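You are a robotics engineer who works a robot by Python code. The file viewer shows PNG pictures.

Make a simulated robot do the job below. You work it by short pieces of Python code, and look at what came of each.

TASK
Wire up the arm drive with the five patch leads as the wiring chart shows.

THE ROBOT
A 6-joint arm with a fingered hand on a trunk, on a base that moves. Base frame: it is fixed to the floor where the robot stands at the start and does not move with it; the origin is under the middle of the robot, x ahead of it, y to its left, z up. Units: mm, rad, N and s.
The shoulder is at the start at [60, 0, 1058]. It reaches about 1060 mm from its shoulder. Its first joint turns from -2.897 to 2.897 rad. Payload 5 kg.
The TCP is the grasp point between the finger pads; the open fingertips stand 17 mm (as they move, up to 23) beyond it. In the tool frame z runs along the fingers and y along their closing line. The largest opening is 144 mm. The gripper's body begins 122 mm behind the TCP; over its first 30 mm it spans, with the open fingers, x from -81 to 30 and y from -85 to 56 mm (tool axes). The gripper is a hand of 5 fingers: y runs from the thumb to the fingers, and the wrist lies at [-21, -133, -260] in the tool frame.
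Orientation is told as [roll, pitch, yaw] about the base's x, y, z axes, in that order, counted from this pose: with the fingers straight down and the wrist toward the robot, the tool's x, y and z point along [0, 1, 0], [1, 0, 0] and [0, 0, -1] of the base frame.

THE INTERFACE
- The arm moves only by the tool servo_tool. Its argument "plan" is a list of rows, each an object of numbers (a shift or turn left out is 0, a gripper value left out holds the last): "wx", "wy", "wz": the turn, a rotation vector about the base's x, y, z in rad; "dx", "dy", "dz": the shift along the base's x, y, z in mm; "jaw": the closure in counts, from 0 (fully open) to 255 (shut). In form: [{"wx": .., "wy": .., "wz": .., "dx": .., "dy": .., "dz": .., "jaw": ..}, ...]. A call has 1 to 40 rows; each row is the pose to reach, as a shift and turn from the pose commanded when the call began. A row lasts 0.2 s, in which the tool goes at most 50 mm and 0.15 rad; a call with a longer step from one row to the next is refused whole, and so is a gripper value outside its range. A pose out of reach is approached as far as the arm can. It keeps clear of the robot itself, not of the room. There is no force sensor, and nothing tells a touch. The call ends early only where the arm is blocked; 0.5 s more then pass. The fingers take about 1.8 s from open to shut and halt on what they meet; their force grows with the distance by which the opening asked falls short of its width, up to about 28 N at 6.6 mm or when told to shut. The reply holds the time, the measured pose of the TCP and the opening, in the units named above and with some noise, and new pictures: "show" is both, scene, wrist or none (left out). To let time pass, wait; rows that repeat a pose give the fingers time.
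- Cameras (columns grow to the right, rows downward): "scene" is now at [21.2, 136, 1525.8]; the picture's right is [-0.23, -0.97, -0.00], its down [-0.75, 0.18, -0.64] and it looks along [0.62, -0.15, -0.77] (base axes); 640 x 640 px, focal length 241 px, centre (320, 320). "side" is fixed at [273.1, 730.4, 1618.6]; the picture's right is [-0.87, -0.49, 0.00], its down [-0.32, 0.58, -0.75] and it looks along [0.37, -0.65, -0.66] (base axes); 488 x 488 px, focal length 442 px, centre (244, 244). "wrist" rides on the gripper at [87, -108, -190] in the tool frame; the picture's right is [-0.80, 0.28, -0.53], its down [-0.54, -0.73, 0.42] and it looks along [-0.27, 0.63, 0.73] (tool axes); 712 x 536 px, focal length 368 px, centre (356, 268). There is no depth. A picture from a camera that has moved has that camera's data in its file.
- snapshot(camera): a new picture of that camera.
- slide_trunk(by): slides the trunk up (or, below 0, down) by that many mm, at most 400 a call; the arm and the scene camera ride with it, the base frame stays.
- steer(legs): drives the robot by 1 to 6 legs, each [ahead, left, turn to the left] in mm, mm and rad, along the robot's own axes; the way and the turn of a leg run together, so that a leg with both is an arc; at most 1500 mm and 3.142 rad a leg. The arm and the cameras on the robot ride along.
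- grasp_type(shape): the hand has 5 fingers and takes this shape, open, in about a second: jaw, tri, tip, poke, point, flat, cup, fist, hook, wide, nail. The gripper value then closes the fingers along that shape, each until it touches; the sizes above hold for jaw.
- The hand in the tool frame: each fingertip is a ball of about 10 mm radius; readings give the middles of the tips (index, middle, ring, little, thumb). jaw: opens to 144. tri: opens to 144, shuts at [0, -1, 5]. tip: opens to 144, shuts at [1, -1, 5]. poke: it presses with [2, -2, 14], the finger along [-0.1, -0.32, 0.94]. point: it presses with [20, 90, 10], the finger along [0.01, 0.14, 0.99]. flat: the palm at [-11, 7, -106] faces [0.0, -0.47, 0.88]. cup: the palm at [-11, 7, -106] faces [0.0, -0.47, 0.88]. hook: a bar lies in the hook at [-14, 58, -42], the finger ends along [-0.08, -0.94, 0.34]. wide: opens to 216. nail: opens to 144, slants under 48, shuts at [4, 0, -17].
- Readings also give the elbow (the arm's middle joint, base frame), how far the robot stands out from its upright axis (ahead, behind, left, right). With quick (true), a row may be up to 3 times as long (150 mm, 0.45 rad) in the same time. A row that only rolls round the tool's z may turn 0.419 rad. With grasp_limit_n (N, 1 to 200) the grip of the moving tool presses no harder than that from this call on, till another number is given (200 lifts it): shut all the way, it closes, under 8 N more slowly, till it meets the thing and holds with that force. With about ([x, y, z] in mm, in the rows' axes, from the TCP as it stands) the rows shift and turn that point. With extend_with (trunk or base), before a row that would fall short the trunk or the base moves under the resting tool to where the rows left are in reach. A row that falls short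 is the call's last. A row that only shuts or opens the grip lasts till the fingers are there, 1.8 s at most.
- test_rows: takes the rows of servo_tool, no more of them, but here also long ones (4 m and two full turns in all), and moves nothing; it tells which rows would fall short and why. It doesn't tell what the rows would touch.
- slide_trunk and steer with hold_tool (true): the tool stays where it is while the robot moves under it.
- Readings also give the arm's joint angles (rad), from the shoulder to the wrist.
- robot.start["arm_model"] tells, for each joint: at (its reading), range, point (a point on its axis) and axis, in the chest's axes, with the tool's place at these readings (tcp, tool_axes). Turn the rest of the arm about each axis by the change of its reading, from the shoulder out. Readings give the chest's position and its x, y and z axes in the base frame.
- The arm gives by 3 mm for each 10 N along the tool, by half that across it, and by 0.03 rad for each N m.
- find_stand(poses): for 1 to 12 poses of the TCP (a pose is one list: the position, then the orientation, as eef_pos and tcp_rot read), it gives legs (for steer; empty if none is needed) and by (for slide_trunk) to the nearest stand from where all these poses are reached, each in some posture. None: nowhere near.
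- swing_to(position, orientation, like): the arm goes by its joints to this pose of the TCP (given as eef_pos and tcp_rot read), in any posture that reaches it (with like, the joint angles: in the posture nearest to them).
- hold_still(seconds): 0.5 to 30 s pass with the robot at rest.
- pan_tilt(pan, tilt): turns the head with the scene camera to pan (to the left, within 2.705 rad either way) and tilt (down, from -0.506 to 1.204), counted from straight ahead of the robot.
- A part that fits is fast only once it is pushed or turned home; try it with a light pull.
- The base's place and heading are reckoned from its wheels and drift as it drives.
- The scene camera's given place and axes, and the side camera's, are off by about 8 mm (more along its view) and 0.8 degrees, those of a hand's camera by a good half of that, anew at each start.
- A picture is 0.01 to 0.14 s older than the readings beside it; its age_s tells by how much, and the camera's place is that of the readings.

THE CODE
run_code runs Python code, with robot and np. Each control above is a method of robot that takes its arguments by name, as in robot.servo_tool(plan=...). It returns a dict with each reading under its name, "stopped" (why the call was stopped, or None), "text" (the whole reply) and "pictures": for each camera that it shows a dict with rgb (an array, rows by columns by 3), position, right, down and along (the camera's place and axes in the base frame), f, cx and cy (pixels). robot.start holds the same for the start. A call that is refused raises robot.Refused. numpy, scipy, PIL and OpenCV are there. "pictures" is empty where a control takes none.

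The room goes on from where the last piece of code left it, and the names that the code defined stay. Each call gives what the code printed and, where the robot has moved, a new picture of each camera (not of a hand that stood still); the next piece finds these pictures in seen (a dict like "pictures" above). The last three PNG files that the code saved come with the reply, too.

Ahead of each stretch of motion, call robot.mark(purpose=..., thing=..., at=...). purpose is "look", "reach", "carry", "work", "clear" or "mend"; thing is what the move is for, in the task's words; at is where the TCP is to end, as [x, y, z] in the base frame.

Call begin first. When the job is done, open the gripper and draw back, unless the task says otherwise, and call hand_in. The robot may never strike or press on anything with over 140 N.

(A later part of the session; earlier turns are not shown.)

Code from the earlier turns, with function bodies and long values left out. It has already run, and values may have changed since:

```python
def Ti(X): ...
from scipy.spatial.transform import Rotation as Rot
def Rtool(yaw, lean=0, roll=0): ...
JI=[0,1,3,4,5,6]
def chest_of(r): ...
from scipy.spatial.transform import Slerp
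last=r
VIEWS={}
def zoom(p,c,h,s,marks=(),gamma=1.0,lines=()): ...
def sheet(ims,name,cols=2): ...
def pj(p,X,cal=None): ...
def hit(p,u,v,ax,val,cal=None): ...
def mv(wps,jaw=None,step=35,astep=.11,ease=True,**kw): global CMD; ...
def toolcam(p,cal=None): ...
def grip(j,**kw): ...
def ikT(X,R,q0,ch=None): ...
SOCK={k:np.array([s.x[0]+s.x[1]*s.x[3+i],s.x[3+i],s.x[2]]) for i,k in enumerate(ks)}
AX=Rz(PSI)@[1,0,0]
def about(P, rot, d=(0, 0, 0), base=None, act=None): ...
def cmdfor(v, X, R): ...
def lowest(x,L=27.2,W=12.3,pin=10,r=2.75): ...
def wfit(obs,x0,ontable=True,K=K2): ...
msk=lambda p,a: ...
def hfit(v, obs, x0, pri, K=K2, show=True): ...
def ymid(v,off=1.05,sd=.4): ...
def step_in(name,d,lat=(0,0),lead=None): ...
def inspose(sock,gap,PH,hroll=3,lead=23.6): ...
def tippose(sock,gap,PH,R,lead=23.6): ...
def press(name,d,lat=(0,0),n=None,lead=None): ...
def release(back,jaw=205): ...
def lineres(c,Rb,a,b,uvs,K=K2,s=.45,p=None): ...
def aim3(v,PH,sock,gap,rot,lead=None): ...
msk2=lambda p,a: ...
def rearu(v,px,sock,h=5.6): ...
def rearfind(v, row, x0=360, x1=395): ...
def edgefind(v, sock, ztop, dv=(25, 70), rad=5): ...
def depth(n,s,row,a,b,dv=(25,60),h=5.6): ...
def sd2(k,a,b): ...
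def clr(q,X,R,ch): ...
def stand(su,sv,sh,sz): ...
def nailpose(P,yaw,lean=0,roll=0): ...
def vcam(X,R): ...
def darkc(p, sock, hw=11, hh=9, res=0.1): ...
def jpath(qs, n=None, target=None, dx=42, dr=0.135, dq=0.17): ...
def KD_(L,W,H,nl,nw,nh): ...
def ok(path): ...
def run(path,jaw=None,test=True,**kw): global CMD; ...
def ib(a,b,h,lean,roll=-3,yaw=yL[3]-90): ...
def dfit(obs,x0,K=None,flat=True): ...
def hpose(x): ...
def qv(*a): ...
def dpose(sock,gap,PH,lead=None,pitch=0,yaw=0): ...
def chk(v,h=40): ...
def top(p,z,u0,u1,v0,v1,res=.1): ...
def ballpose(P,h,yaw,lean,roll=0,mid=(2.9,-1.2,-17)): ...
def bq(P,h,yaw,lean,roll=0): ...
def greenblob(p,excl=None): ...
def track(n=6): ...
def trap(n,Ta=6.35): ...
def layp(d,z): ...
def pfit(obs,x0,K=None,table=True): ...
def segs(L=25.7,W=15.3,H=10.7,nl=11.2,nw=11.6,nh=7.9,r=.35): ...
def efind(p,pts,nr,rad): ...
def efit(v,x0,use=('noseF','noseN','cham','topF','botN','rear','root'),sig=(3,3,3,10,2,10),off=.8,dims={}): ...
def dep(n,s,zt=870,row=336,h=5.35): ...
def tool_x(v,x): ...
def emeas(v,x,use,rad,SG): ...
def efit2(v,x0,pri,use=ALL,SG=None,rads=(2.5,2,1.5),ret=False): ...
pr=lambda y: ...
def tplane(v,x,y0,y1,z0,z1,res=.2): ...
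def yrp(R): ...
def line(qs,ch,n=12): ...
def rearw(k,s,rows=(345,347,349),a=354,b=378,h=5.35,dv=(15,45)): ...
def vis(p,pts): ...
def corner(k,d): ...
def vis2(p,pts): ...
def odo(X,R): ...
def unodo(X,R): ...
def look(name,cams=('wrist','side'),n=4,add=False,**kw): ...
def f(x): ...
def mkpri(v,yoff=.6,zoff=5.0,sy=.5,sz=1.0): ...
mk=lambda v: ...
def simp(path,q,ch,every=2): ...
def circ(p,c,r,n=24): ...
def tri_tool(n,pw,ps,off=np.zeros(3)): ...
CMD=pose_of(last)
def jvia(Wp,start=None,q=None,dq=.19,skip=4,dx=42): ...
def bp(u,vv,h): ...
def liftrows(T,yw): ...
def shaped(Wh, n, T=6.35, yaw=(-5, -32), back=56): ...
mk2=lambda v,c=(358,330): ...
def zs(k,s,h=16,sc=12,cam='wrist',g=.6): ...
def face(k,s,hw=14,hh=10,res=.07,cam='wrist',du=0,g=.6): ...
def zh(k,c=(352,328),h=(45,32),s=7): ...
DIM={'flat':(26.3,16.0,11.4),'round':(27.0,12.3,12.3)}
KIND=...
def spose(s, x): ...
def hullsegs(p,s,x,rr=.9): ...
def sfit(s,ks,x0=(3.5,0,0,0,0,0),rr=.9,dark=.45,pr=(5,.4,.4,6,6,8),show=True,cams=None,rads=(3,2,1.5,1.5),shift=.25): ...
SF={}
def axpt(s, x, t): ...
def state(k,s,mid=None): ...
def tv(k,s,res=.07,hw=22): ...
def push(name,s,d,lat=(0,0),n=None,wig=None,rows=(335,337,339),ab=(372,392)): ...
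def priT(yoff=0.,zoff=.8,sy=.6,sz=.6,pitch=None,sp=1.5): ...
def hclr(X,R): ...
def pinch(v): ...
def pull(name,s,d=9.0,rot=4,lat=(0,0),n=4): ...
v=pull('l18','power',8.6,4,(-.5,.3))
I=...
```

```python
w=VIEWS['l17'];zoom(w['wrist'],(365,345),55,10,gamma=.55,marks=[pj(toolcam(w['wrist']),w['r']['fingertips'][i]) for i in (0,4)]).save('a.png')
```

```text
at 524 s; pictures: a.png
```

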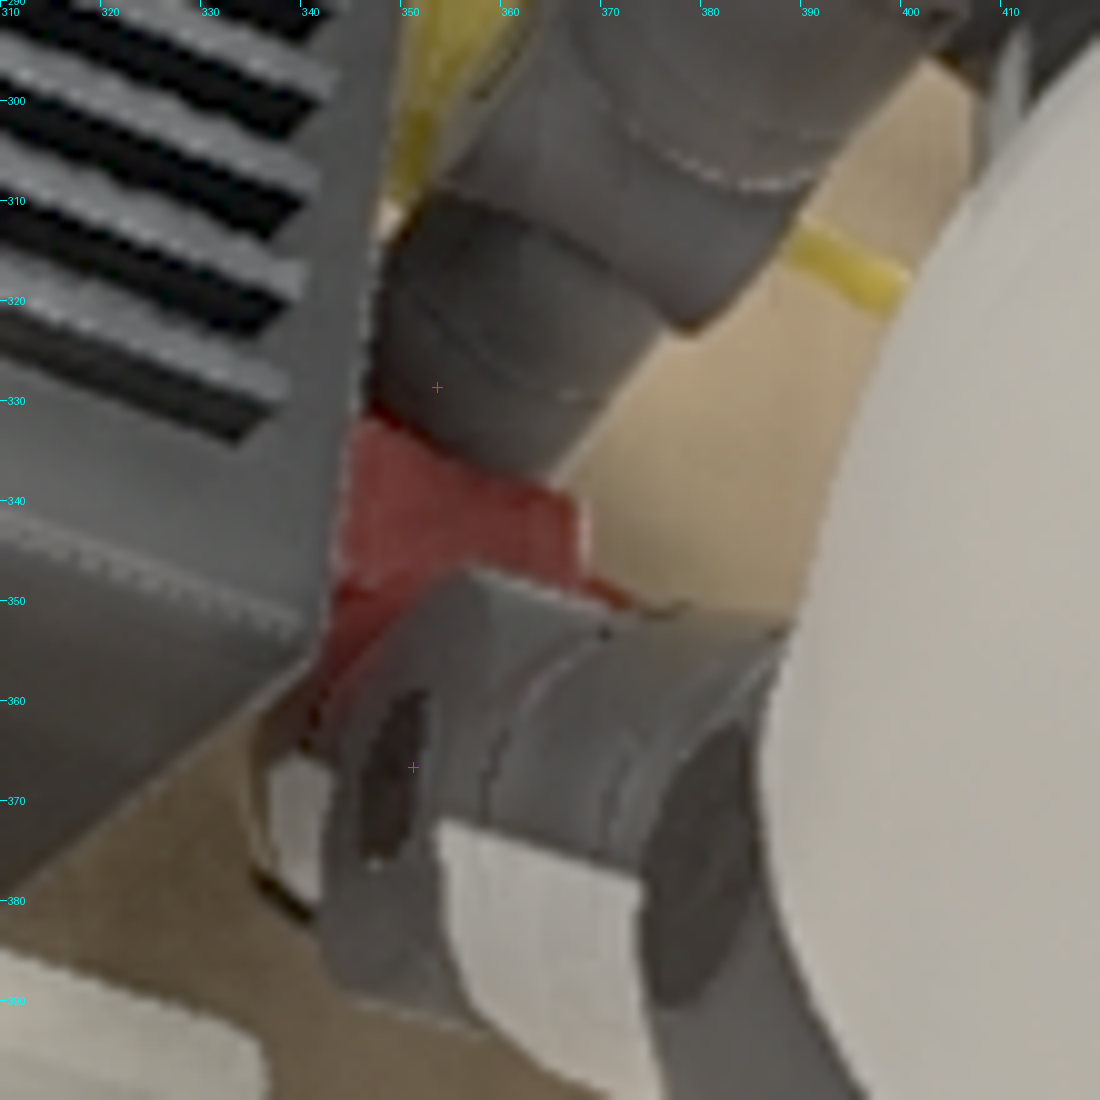

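```python
pt=toolcam(w['wrist']);ft=np.array(w['r']['fingertips'])
for xx in (8,10,12,14):
    P=hit(pt,349.5,367.5,0,xx);Pw=w['tp'][0]+w['tp'][1]@P;print(xx,P.round(1),'dist',np.linalg.norm((P-ft[4])[1:]).round(1),(Pw-SOCK['power']).round(1))
for xx in (10,12,14,16,18):
    P=hit(pt,359,295,0,xx);Pw=w['tp'][0]+w['tp'][1]@P;print('index',xx,P.round(1),'dist',np.linalg.norm((P-ft[0])[1:]).round(1),(Pw-SOCK['power']).round(1))
```

```text
8 [  8.  -24.3 -18.4] dist 23.9 [-7.2 25.8 21.1]
10 [ 10.  -26.5 -22.8] dist 28.7 [-5.2 28.1 25.3]
12 [ 12.  -28.6 -27.1] dist 33.6 [-3.1 30.4 29.6]
14 [ 14.  -30.7 -31.5] dist 38.4 [-1.1 32.8 33.8]
index 10 [10.  36.1 -0.7] dist 23.0 [-13. -36.  10.]
index 12 [12.  32.4 -5.6] dist 21.5 [-10.8 -32.1  14.6]
index 14 [ 14.   28.7 -10.5] dist 21.7 [ -8.5 -28.1  19.3]
index 16 [ 16.   25.  -15.4] dist 23.6 [ -6.3 -24.2  23.9]
index 18 [ 18.   21.3 -20.3] dist 26.8 [ -4.  -20.3  28.5]
at 524 s; pictures: none, as the robot has not moved
```

```python
MIDR=np.array([.8,-.5,4.6])
RS=Rtool(-96,-3,-2)
def behind(s,x,back=12.5,dz=.5):
    # TCP with the fingertips astride the cord's sleeve, behind the plug
    P=axpt(s,x,DIM[KIND[s]][0]+back);return P+[0,0,dz]-RS@MIDR
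ch=chest_of(last);q=np.array(last['joint angles'])
for s in ('elbow','inA','inB','outA','outB','m1','m2'):
    for dz in (0,25):
        Xs=SOCK[s]-AX*44-RS@MIDR+[0,0,dz];qq,e=ikT(Xs,RS,q,ch);c=clr(qq,Xs,RS,ch);print(s,dz,qq[JI].round(2),round(e),c['chart1'],c['chart2'],hclr(Xs,RS))
Xg=behind('elbow',SF['elbow']);print(Xg,Xg-SOCK['elbow'])
```

```text
elbow 0 [-0.64  0.69  1.86 -0.88  1.37  2.24] 0 (285, 134, 137, 234) (650, 724, 637, 705) 46
elbow 25 [-0.64  0.64  1.88 -0.89  1.42  2.21] 0 (293, 143, 126, 226) (650, 727, 638, 704) 33
inA 0 [-0.44  0.59  2.06 -0.98  1.21  2.27] 0 (290, 75, 94, 211) (650, 632, 525, 593) 46
inA 25 [-0.44  0.53  2.07 -0.97  1.25  2.22] 0 (299, 85, 88, 202) (650, 635, 526, 592) 34
inB 0 [-0.36  0.57  2.11 -1.02  1.15  2.27] 0 (291, 74, 91, 212) (650, 595, 485, 553) 47
inB 25 [-0.36  0.51  2.12 -1.02  1.2   2.21] 0 (300, 83, 88, 202) (650, 597, 486, 552) 34
outA 0 [-0.27  0.55  2.15 -1.08  1.1   2.27] 0 (292, 75, 92, 212) (649, 557, 445, 513) 47
outA 25 [-0.27  0.49  2.16 -1.06  1.15  2.21] 0 (301, 84, 88, 203) (650, 559, 446, 513) 34
outB 0 [-0.18  0.54  2.18 -1.13  1.06  2.26] 0 (292, 76, 92, 212) (643, 517, 405, 474) 47
outB 25 [-0.18  0.47  2.19 -1.12  1.1   2.2 ] 0 (301, 84, 89, 203) (649, 519, 407, 473) 35
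m1 0 [ 0.06  0.53  2.2  -1.28  0.96  2.22] 0 (293, 77, 93, 213) (624, 418, 306, 374) 48
m1 25 [ 0.06  0.46  2.21 -1.25  0.99  2.15] 0 (302, 85, 90, 204) (635, 421, 308, 373) 36
m2 0 [ 0.34  0.57  2.12 -1.41  0.85  2.13] 0 (291, 77, 94, 214) (592, 301, 187, 255) 58
m2 25 [ 0.34  0.5   2.13 -1.37  0.88  2.05] 0 (300, 86, 91, 205) (608, 305, 190, 254) 46
[766.41 103.11 844.8 ] [-43.09  -5.29   2.9 ]
at 524 s; pictures: none, as the robot has not moved
```

```python
OFFS=np.array([-.3,1.8,.6])
robot.mark(purpose='clear',thing='red plug in the DRIVER POWER socket',at=list(map(float,Ti(v['tp'][0]+[-6,1,22]))))
run((CMD,[(CMD[0]+[.5,1.0,.8],CMD[1]),(CMD[0]+[.5,1.2,.8],CMD[1]),(CMD[0]+[.5,1.2,.8],CMD[1])]),jaw=[225]*3,test=False)
X=CMD[0]
robot.mark(purpose='reach',thing='green plug in ELBOW, to press it home',at=list(map(float,Ti(Xg))))
W=[(X+[-3,1,18],CMD[1]),(np.array([776,70,Xg[2]+30]),Rtool(-95,0,-4)),(Xg+[0,-2,20]-OFFS,RS),(Xg-OFFS,RS)]
mv(W,step=15,jaw=225)
grip(246)
v=look('m1',('wrist',),n=5);state('m1','elbow')
sheet([tv('m1','elbow',res=.066,hw=30),tv('m1','power',res=.066,hw=30)],'a.png',2)
```

```text
t 524.7 stop None X [789.4  37.3 849. ] rpy [  4.2  -5.9 -94.2] w 20.9 tips [1.9, 17.9, 5.0] [-2.1, -18.1, 2.9] q [-0.569, 0.658, 0.0, 1.984, -1.068, 1.276, 2.419] chestz 1176.9
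   err [-0.6  0.5  2.6] [-0.15  0.14 -0.08]
test: every row is in reach
t 527.0 stop None X [765.8 100.5 845.8] rpy [ -3.   -2.1 -95.9] w 19.1 tips [0.7, 17.8, 5.4] [-0.3, -19.4, 4.6] q [-0.63, 0.695, 0.0, 1.868, -0.885, 1.37, 2.243] chestz 1176.9
   err [-1.  -0.8  1.6] [-0.12  0.05  0.04]
t 528.3 stop None X [765.6 101.6 846.3] rpy [ -3.1  -2.1 -95.8] w 7.7 tips [2.0, 9.4, 4.4] [-0.3, -10.9, 2.8] q [-0.63, 0.693, 0.0, 1.869, -0.883, 1.368, 2.243] chestz 1176.9
   err [-1.1  0.3  2.1] [-0.06  0.1   0.09]
reg d [-0.13  1.36  0.15] [-0.04  0.02 -0.04] sd [0.05 0.08 0.07] ncc 0.86 n 20444 TCP [765.76 104.02 845.98]
m1 index [-43.  -14.1  -0.1] thumb [-43.1   6.4   0.9] mid [-43.   -3.8   0.4] give [-0.95  2.71  1.78] [-0.07  0.16  0.03]
at 528 s; pictures: scene, wrist, side, a.png
```

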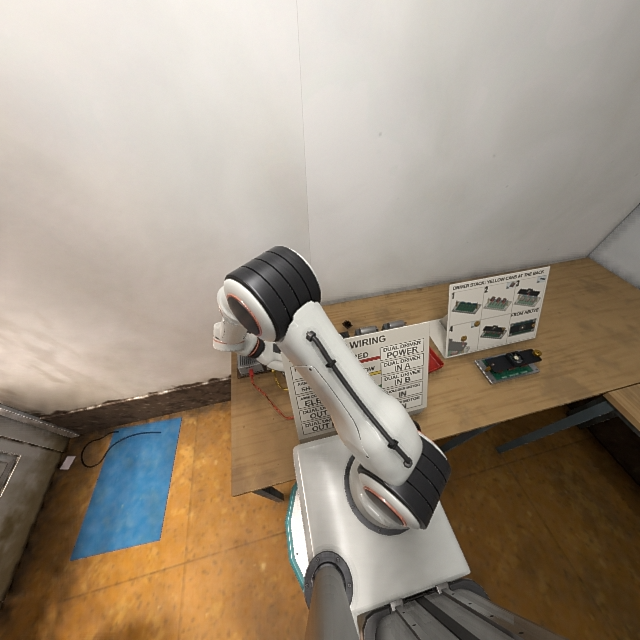

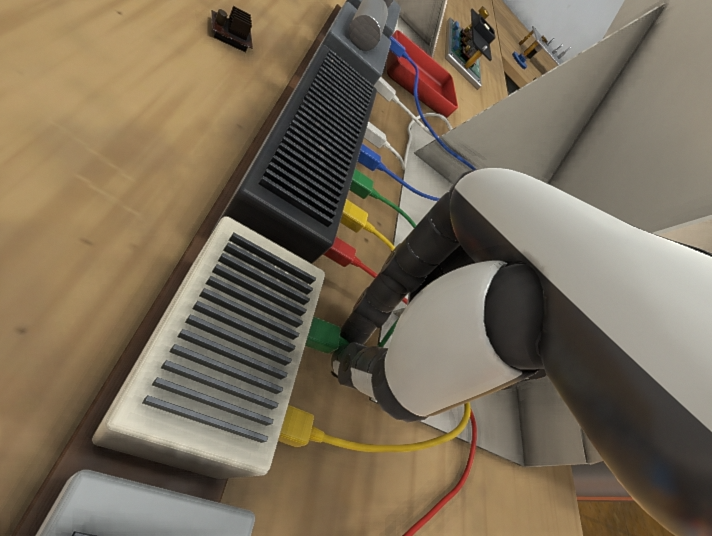

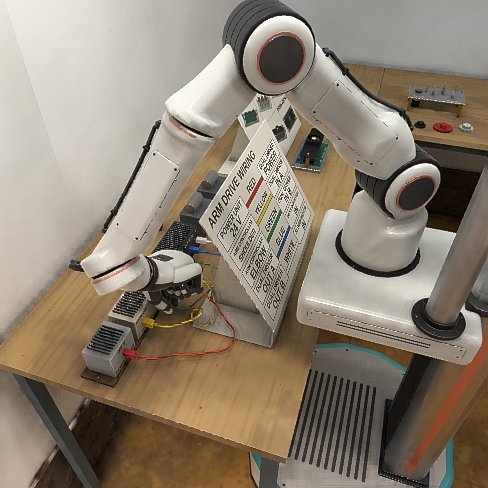

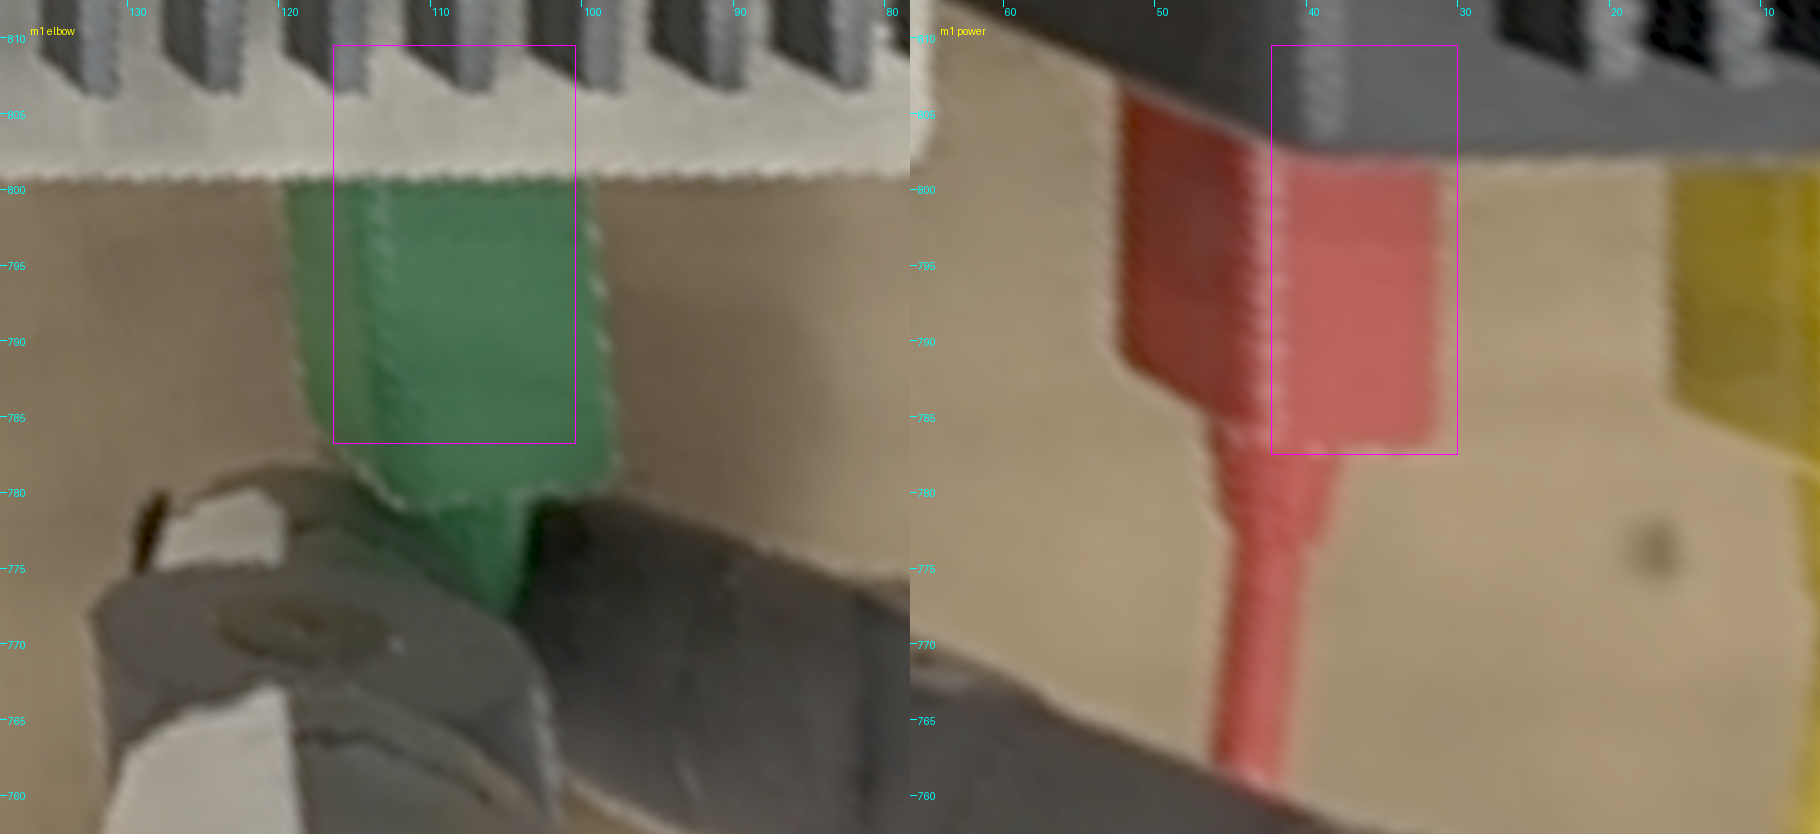

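```python
robot.mark(purpose='work',thing='green plug home in ELBOW',at=list(map(float,Ti(SOCK['elbow']-AX*33-RS@MIDR))))
grip(240)
v=look('m2',('wrist',),n=4);state('m2','elbow')
sheet([tv('m1','elbow',res=.066,hw=30),tv('m2','elbow',res=.066,hw=30)],'a.png',2)
```

```text
t 529.0 stop None X [766.1 101.6 845.9] rpy [ -3.1  -2.1 -95.8] w 8.6 tips [0.9, 13.4, 4.5] [-0.5, -14.8, 3.6] q [-0.628, 0.693, 0.0, 1.869, -0.885, 1.368, 2.243] chestz 1176.9
   err [-0.6  0.3  1.7] [-0.06  0.1   0.09]
reg d [-0.58  1.9   0.1 ] [-0.03  0.03 -0.04] sd [0.05 0.08 0.07] ncc 0.87 n 20442 TCP [766.23 103.48 846.19]
m2 index [-44.  -18.5   0.2] thumb [-42.5   9.7   0.2] mid [-43.2  -4.4   0.2] give [-0.48  2.17  1.99] [-0.08  0.14  0.01]
at 529 s; pictures: scene, wrist, side, a.png
```

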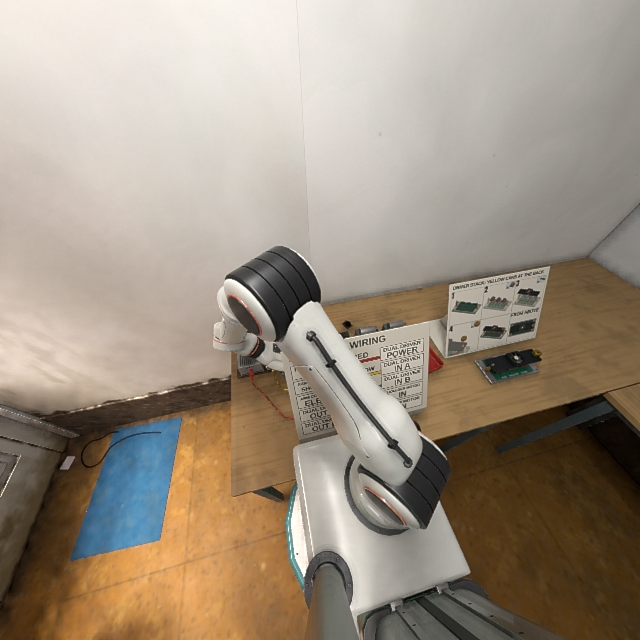

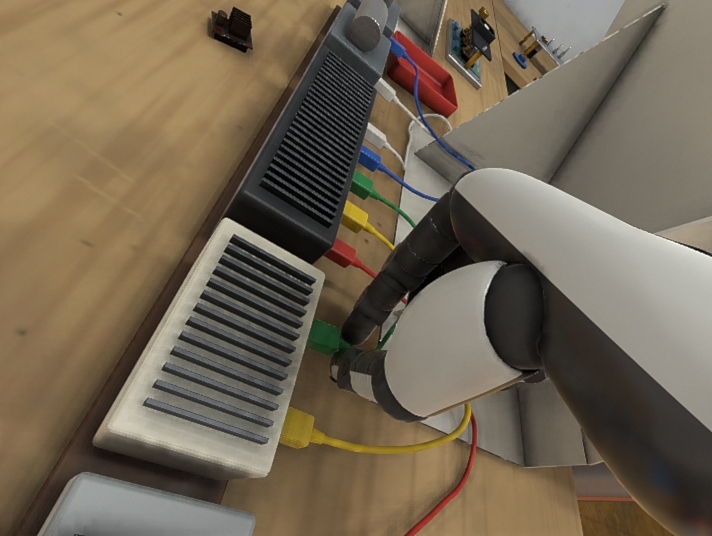

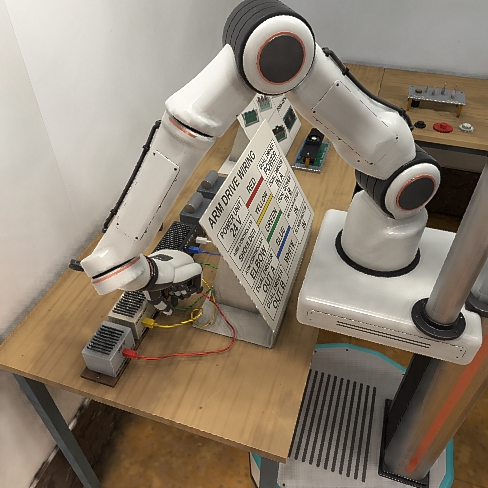

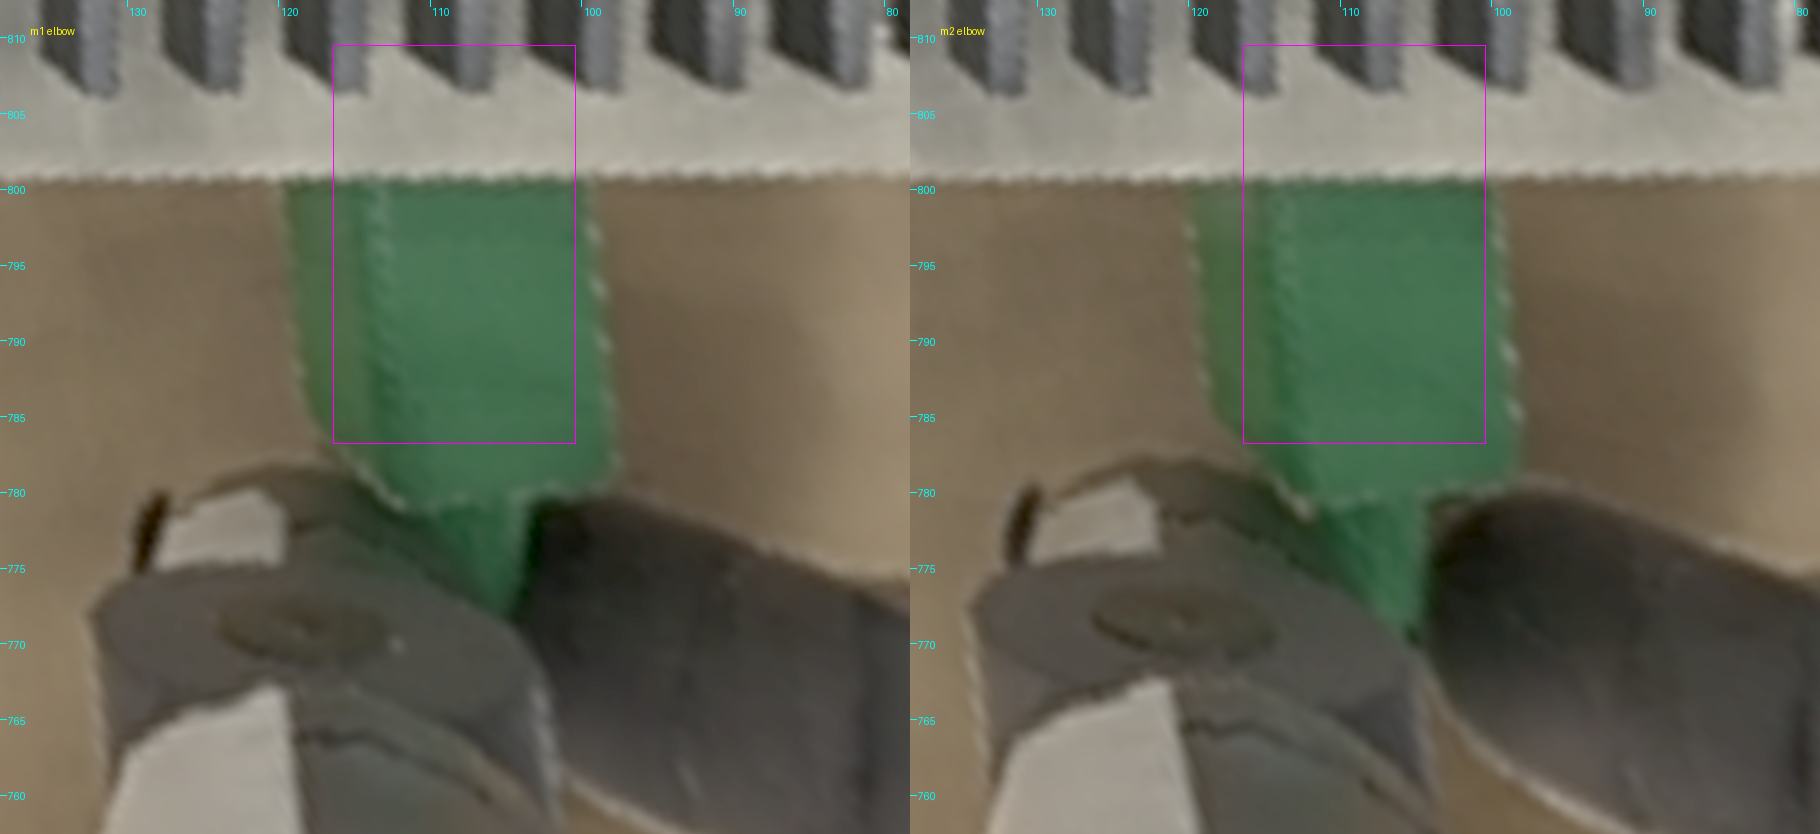

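```python
def rel(name,s,pts):
    X,R=CMD;run((CMD,[(X+AX*a+[0,b,c],R) for a,b,c in pts]),test=False);w=look(name,('wrist',),n=5);state(name,s);return w
v=rel('m3','elbow',[(2.5,.5,-.3),(5,.8,-.5),(6.5,2.0,0),(8,3.6,.5),(10,4.4,.8),(12,4.4,.8),(14,4.4,.8)])
sheet([tv('m2','elbow',res=.066,hw=30),tv('m3','elbow',res=.066,hw=30)],'a.png',2)
```

```text
t 530.9 stop None X [777.9 106.9 845.5] rpy [ -3.3  -2.1 -96.1] w 7.9 tips [0.9, 15.3, 5.8] [-0.5, -14.8, 3.6] q [-0.623, 0.717, 0.0, 1.82, -0.89, 1.398, 2.215] chestz 1177.4
   err [-2.8  1.1  0.5] [-0.03  0.33 -0.26]
reg d [-0.43  1.37  0.63] [-0.05  0.05 -0.02] sd [0.05 0.08 0.07] ncc 0.87 n 21784 TCP [777.1  108.03 846.14]
m3 index [-33.5 -15.9  -1. ] thumb [-31.5  14.3   0.1] mid [-32.5  -0.8  -0.5] give [-3.6   2.18  1.14] [-0.16  0.35 -0.2 ]
at 531 s; pictures: scene, wrist, side, a.png
```

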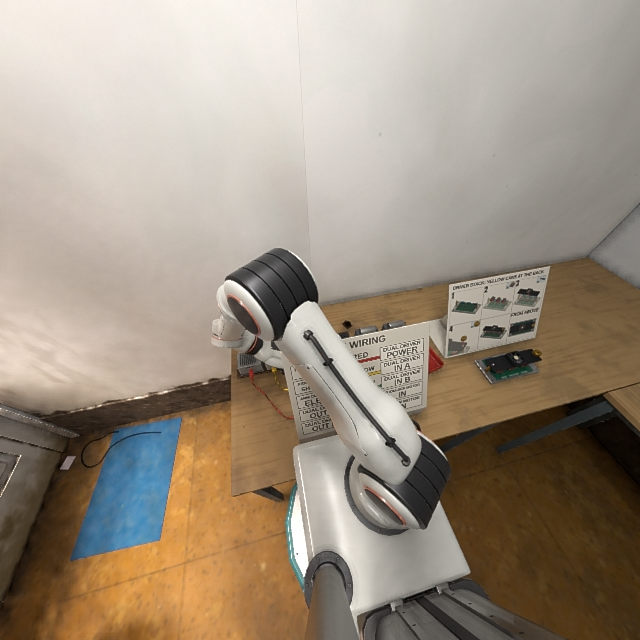

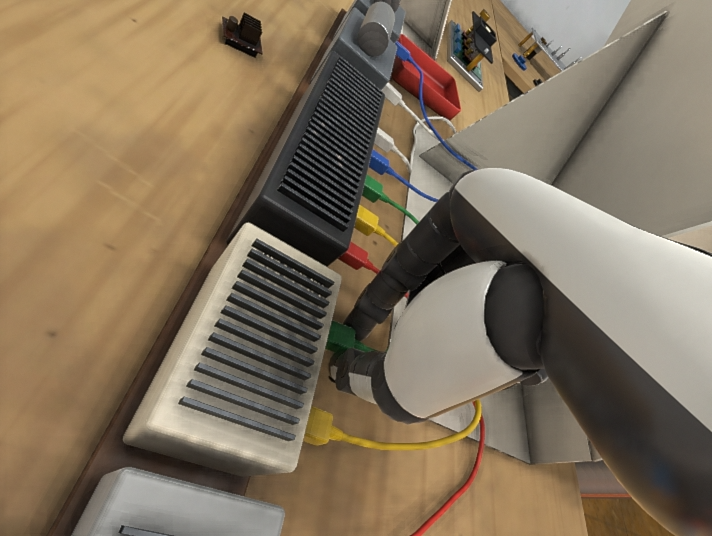

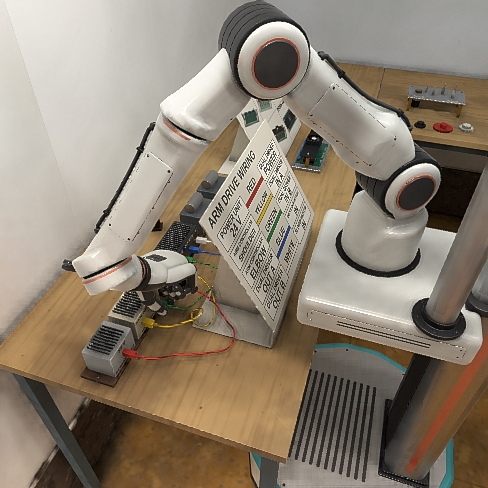

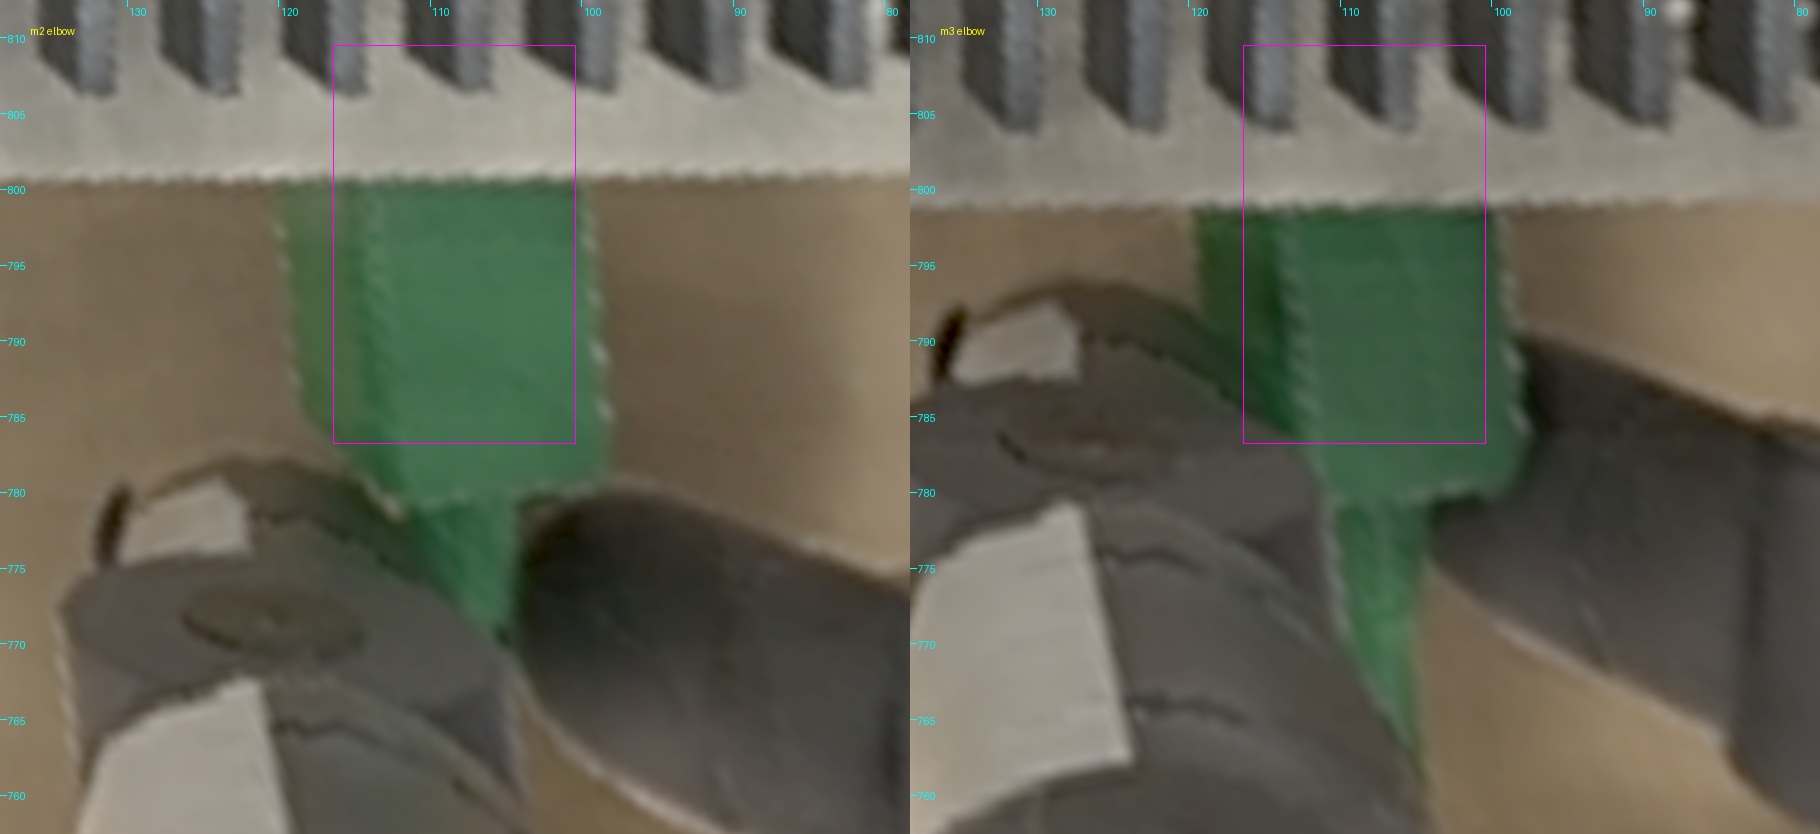

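```python
X,R=CMD
run((CMD,[(X-AX*3.5+[0,-.6,0],R),(X-AX*6.5+[0,-1.2,0],R)]),jaw=[240,240],test=False)
grip(255)
v=look('m4',('wrist',),n=5);state('m4','elbow')
sheet([tv('m3','elbow',res=.066,hw=30),tv('m4','elbow',res=.066,hw=30)],'a.png',2)
```

```text
t 531.9 stop None X [774.4 106.2 846.3] rpy [ -3.2  -2.  -95.8] w 8.7 tips [2.1, 13.5, 5.6] [1.0, -17.2, 3.7] q [-0.625, 0.705, 0.0, 1.841, -0.888, 1.382, 2.227] chestz 1176.4
   err [0.2 1.6 1.3] [0.01 0.15 0.09]
t 532.8 stop None X [774.1 106.1 846.2] rpy [ -3.2  -2.  -95.8] w 8.8 tips [1.3, 12.8, 5.0] [0.1, -16.7, 3.3] q [-0.625, 0.705, 0.0, 1.841, -0.888, 1.382, 2.227] chestz 1176.4
   err [-0.1  1.6  1.2] [0.01 0.15 0.09]
reg d [-0.04  0.74 -0.1 ] [-0.12  0.04 -0.04] sd [0.05 0.08 0.07] ncc 0.87 n 21479 TCP [773.85 106.34 846.35]
m4 index [-36.  -15.1  -0.1] thumb [-34.1  14.4   0.5] mid [-35.   -0.3   0.2] give [-0.36  1.76  1.35] [-0.09  0.19  0.05]
at 533 s; pictures: scene, wrist, side, a.png
```

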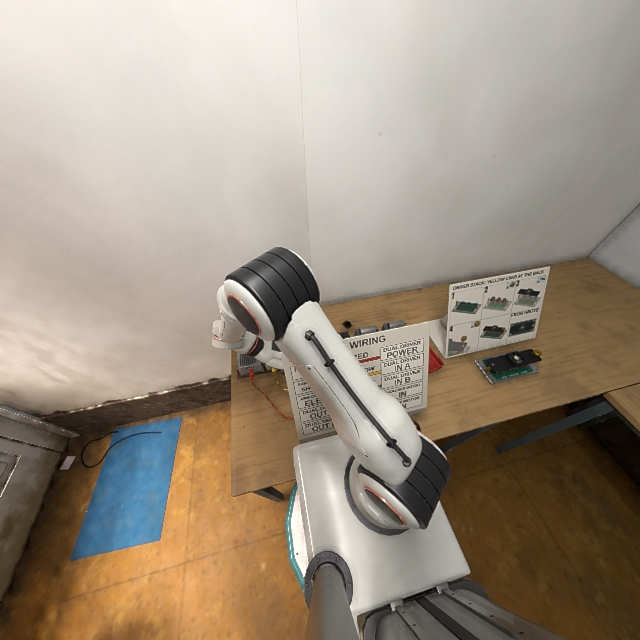

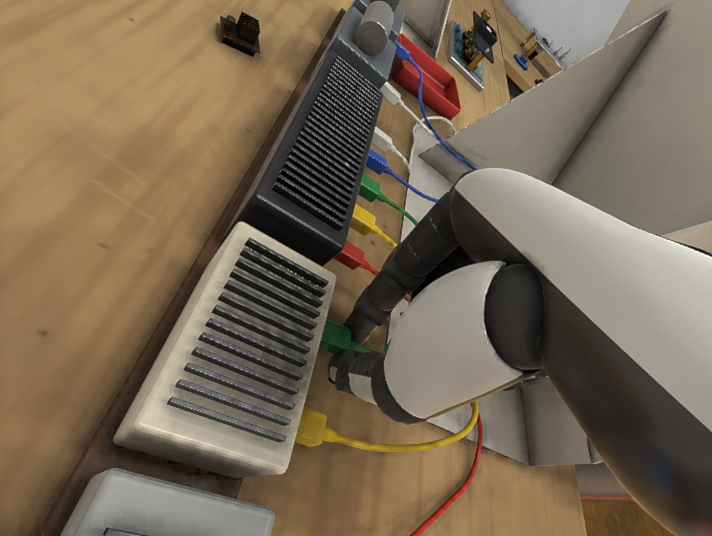

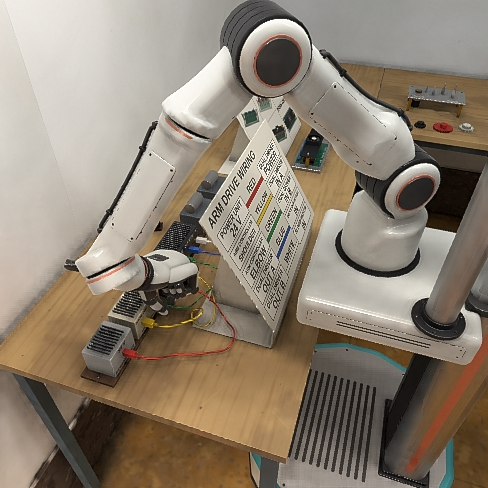

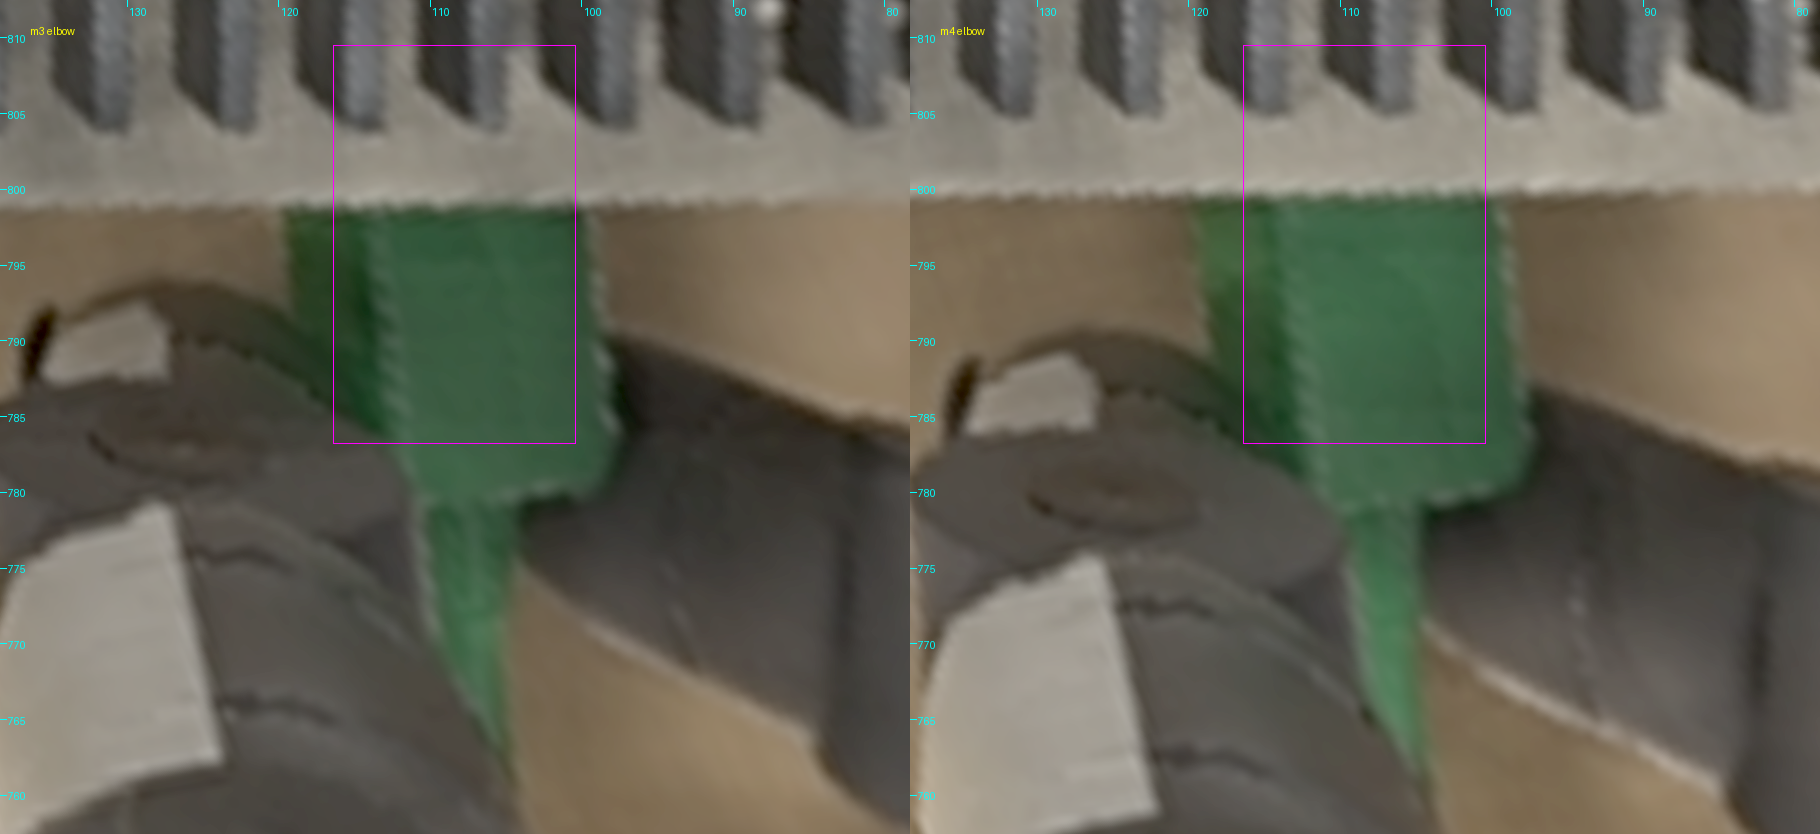

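```python
def steer_(name,s,steps,P=None):
    # steps: (yaw deg about P, advance, dv, dz), counted from the present command
    P=SOCK[s]+AX*4 if P is None else P;Xa=v['tp'][0]
    run((CMD,[about(P,(0,0,a),AX*f_+[0,b,c],act=Xa) for a,f_,b,c in steps]),test=False);w=look(name,('wrist',),n=5);state(name,s);return w
v=steer_('m5','elbow',[(-2,.5,0,.3),(-4,1.2,0,.6),(-5.5,2.5,0,.9),(-5.5,4.5,0,.9),(-5.5,6.5,0,.9),(-5.5,8.2,0,.9)])
sheet([tv('m4','elbow',res=.066,hw=30),tv('m5','elbow',res=.066,hw=30)],'a.png',2)
```

```text
t 534.5 stop None X [776.8 109.4 844.3] rpy [  -3.5   -2.2 -101.6] w 5.8 tips [1.8, 12.5, 6.0] [-1.7, -11.5, 2.7] q [-0.607, 0.742, 0.0, 1.775, -0.853, 1.454, 2.227] chestz 1177.3
   err [-5.5  0.9 -1.6] [-0.13  0.53 -0.26]
reg d [-0.34  1.91  0.64] [-0.05  0.05 -0.05] sd [0.05 0.08 0.07] ncc 0.87 n 19145 TCP [776.38 110.19 846.21]
m5 index [-34.3 -11.   -1.3] thumb [-32.6  13.3   1.3] mid [-33.5   1.2  -0. ] give [-6.01  1.72  0.31] [-0.25  0.64 -0.39]
at 535 s; pictures: scene, wrist, side, a.png
```

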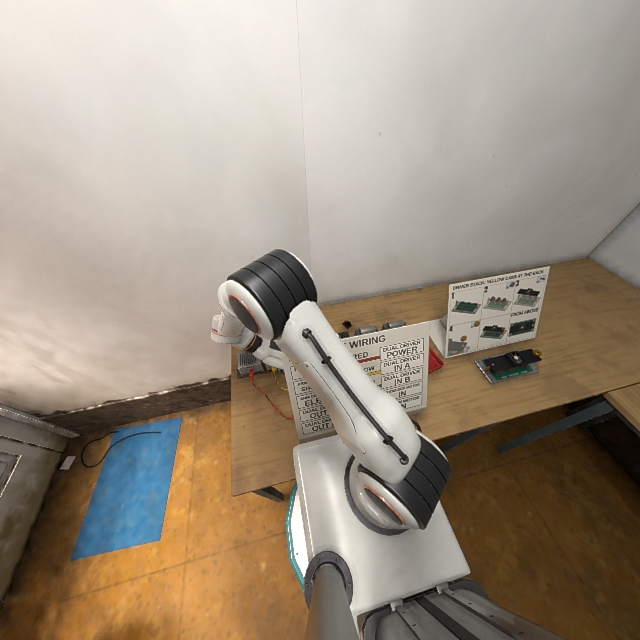

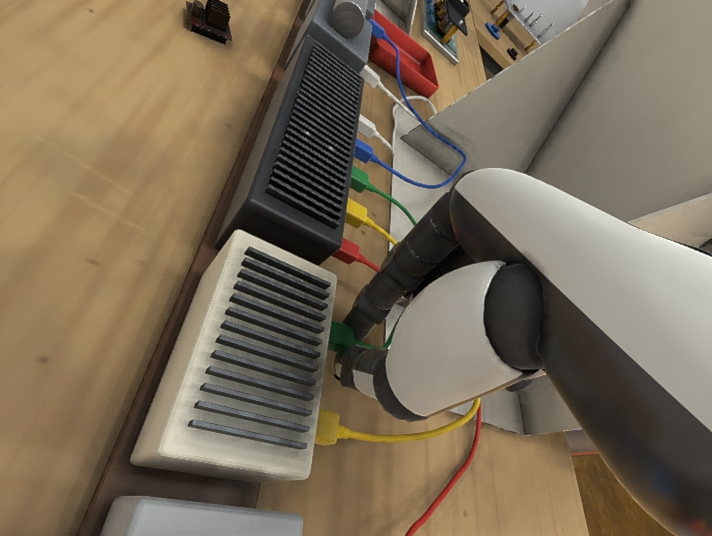

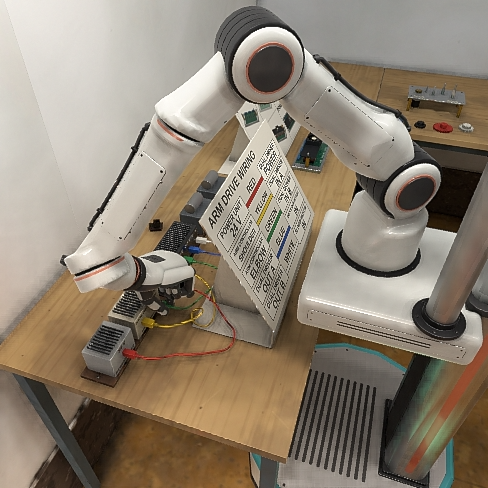

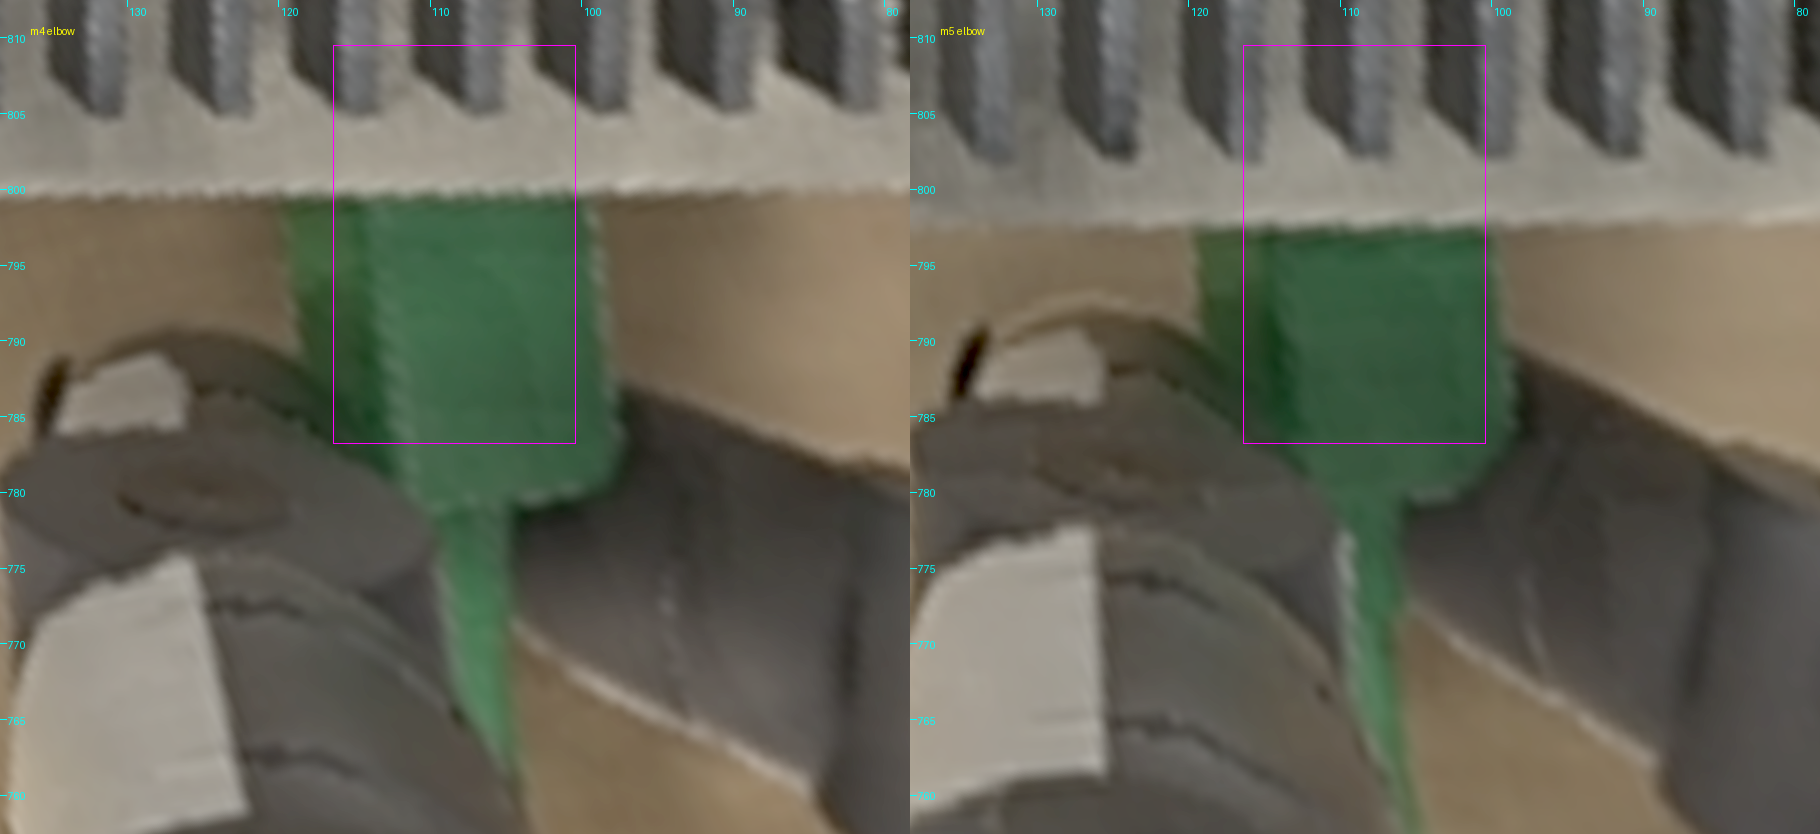

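```python
MIDP=np.array([.8,-.3,4.6])
RS=Rtool(-95,3,-3)
def gpose(s,x,back=4.5,dz=1.5,dv=0,R=None):
    R=RS if R is None else R
    return axpt(s,x,DIM[KIND[s]][0]-back)+[0,dv,dz]-R@MIDP
Xg=gpose('elbow',SF['elbow'],dv=1.0);print(Xg-SOCK['elbow'])
robot.mark(purpose='mend',thing='green plug in ELBOW, grip on its sides',at=list(map(float,Ti(Xg))))
OFFS=np.array([-.4,2.0,1.4])
X,R=CMD;Xc=Xg-OFFS
R1=Slerp([0,1],Rot.from_matrix([R,RS]))([.4,.8]).as_matrix()
run((CMD,[(X-AX*4+[0,-1,0],R),(X-AX*7.5+[0,-3,0],R1[0]),(Xc-AX*9,R1[1]),(Xc-AX*4,RS),(Xc,RS),(Xc,RS)]),jaw=[240,218,214,214,214,214],test=False)
v=look('m6',('wrist',),n=4);state('m6','elbow')
sheet([tv('m5','elbow',res=.066,hw=30),tv('m6','elbow',res=.066,hw=30)],'a.png',2)
```

```text
[-26.68  -2.04   4.74]
t 536.3 stop None X [783.7 104.9 847.4] rpy [  3.   -3.  -95.1] w 21.5 tips [0.8, 22.1, 5.5] [-0.2, -23.2, 4.0] q [-0.66, 0.696, 0.0, 1.88, -0.956, 1.33, 2.377] chestz 1177.3
   err [0.5 0.5 2.2] [ 0.01 -0.03  0.11]
reg d [-0.36  0.98 -0.7 ] [-0.09 -0.04  0.03] sd [0.05 0.08 0.07] ncc 0.89 n 27699 TCP [783.33 106.69 845.64]
m6 index [-27.  -24.1  -0.5] thumb [-24.1  21.2  -1.5] mid [-25.6  -1.5  -1. ] give [0.11 2.33 0.4 ] [-0.05 -0.1   0.14]
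at 536 s; pictures: scene, wrist, side, a.png
```

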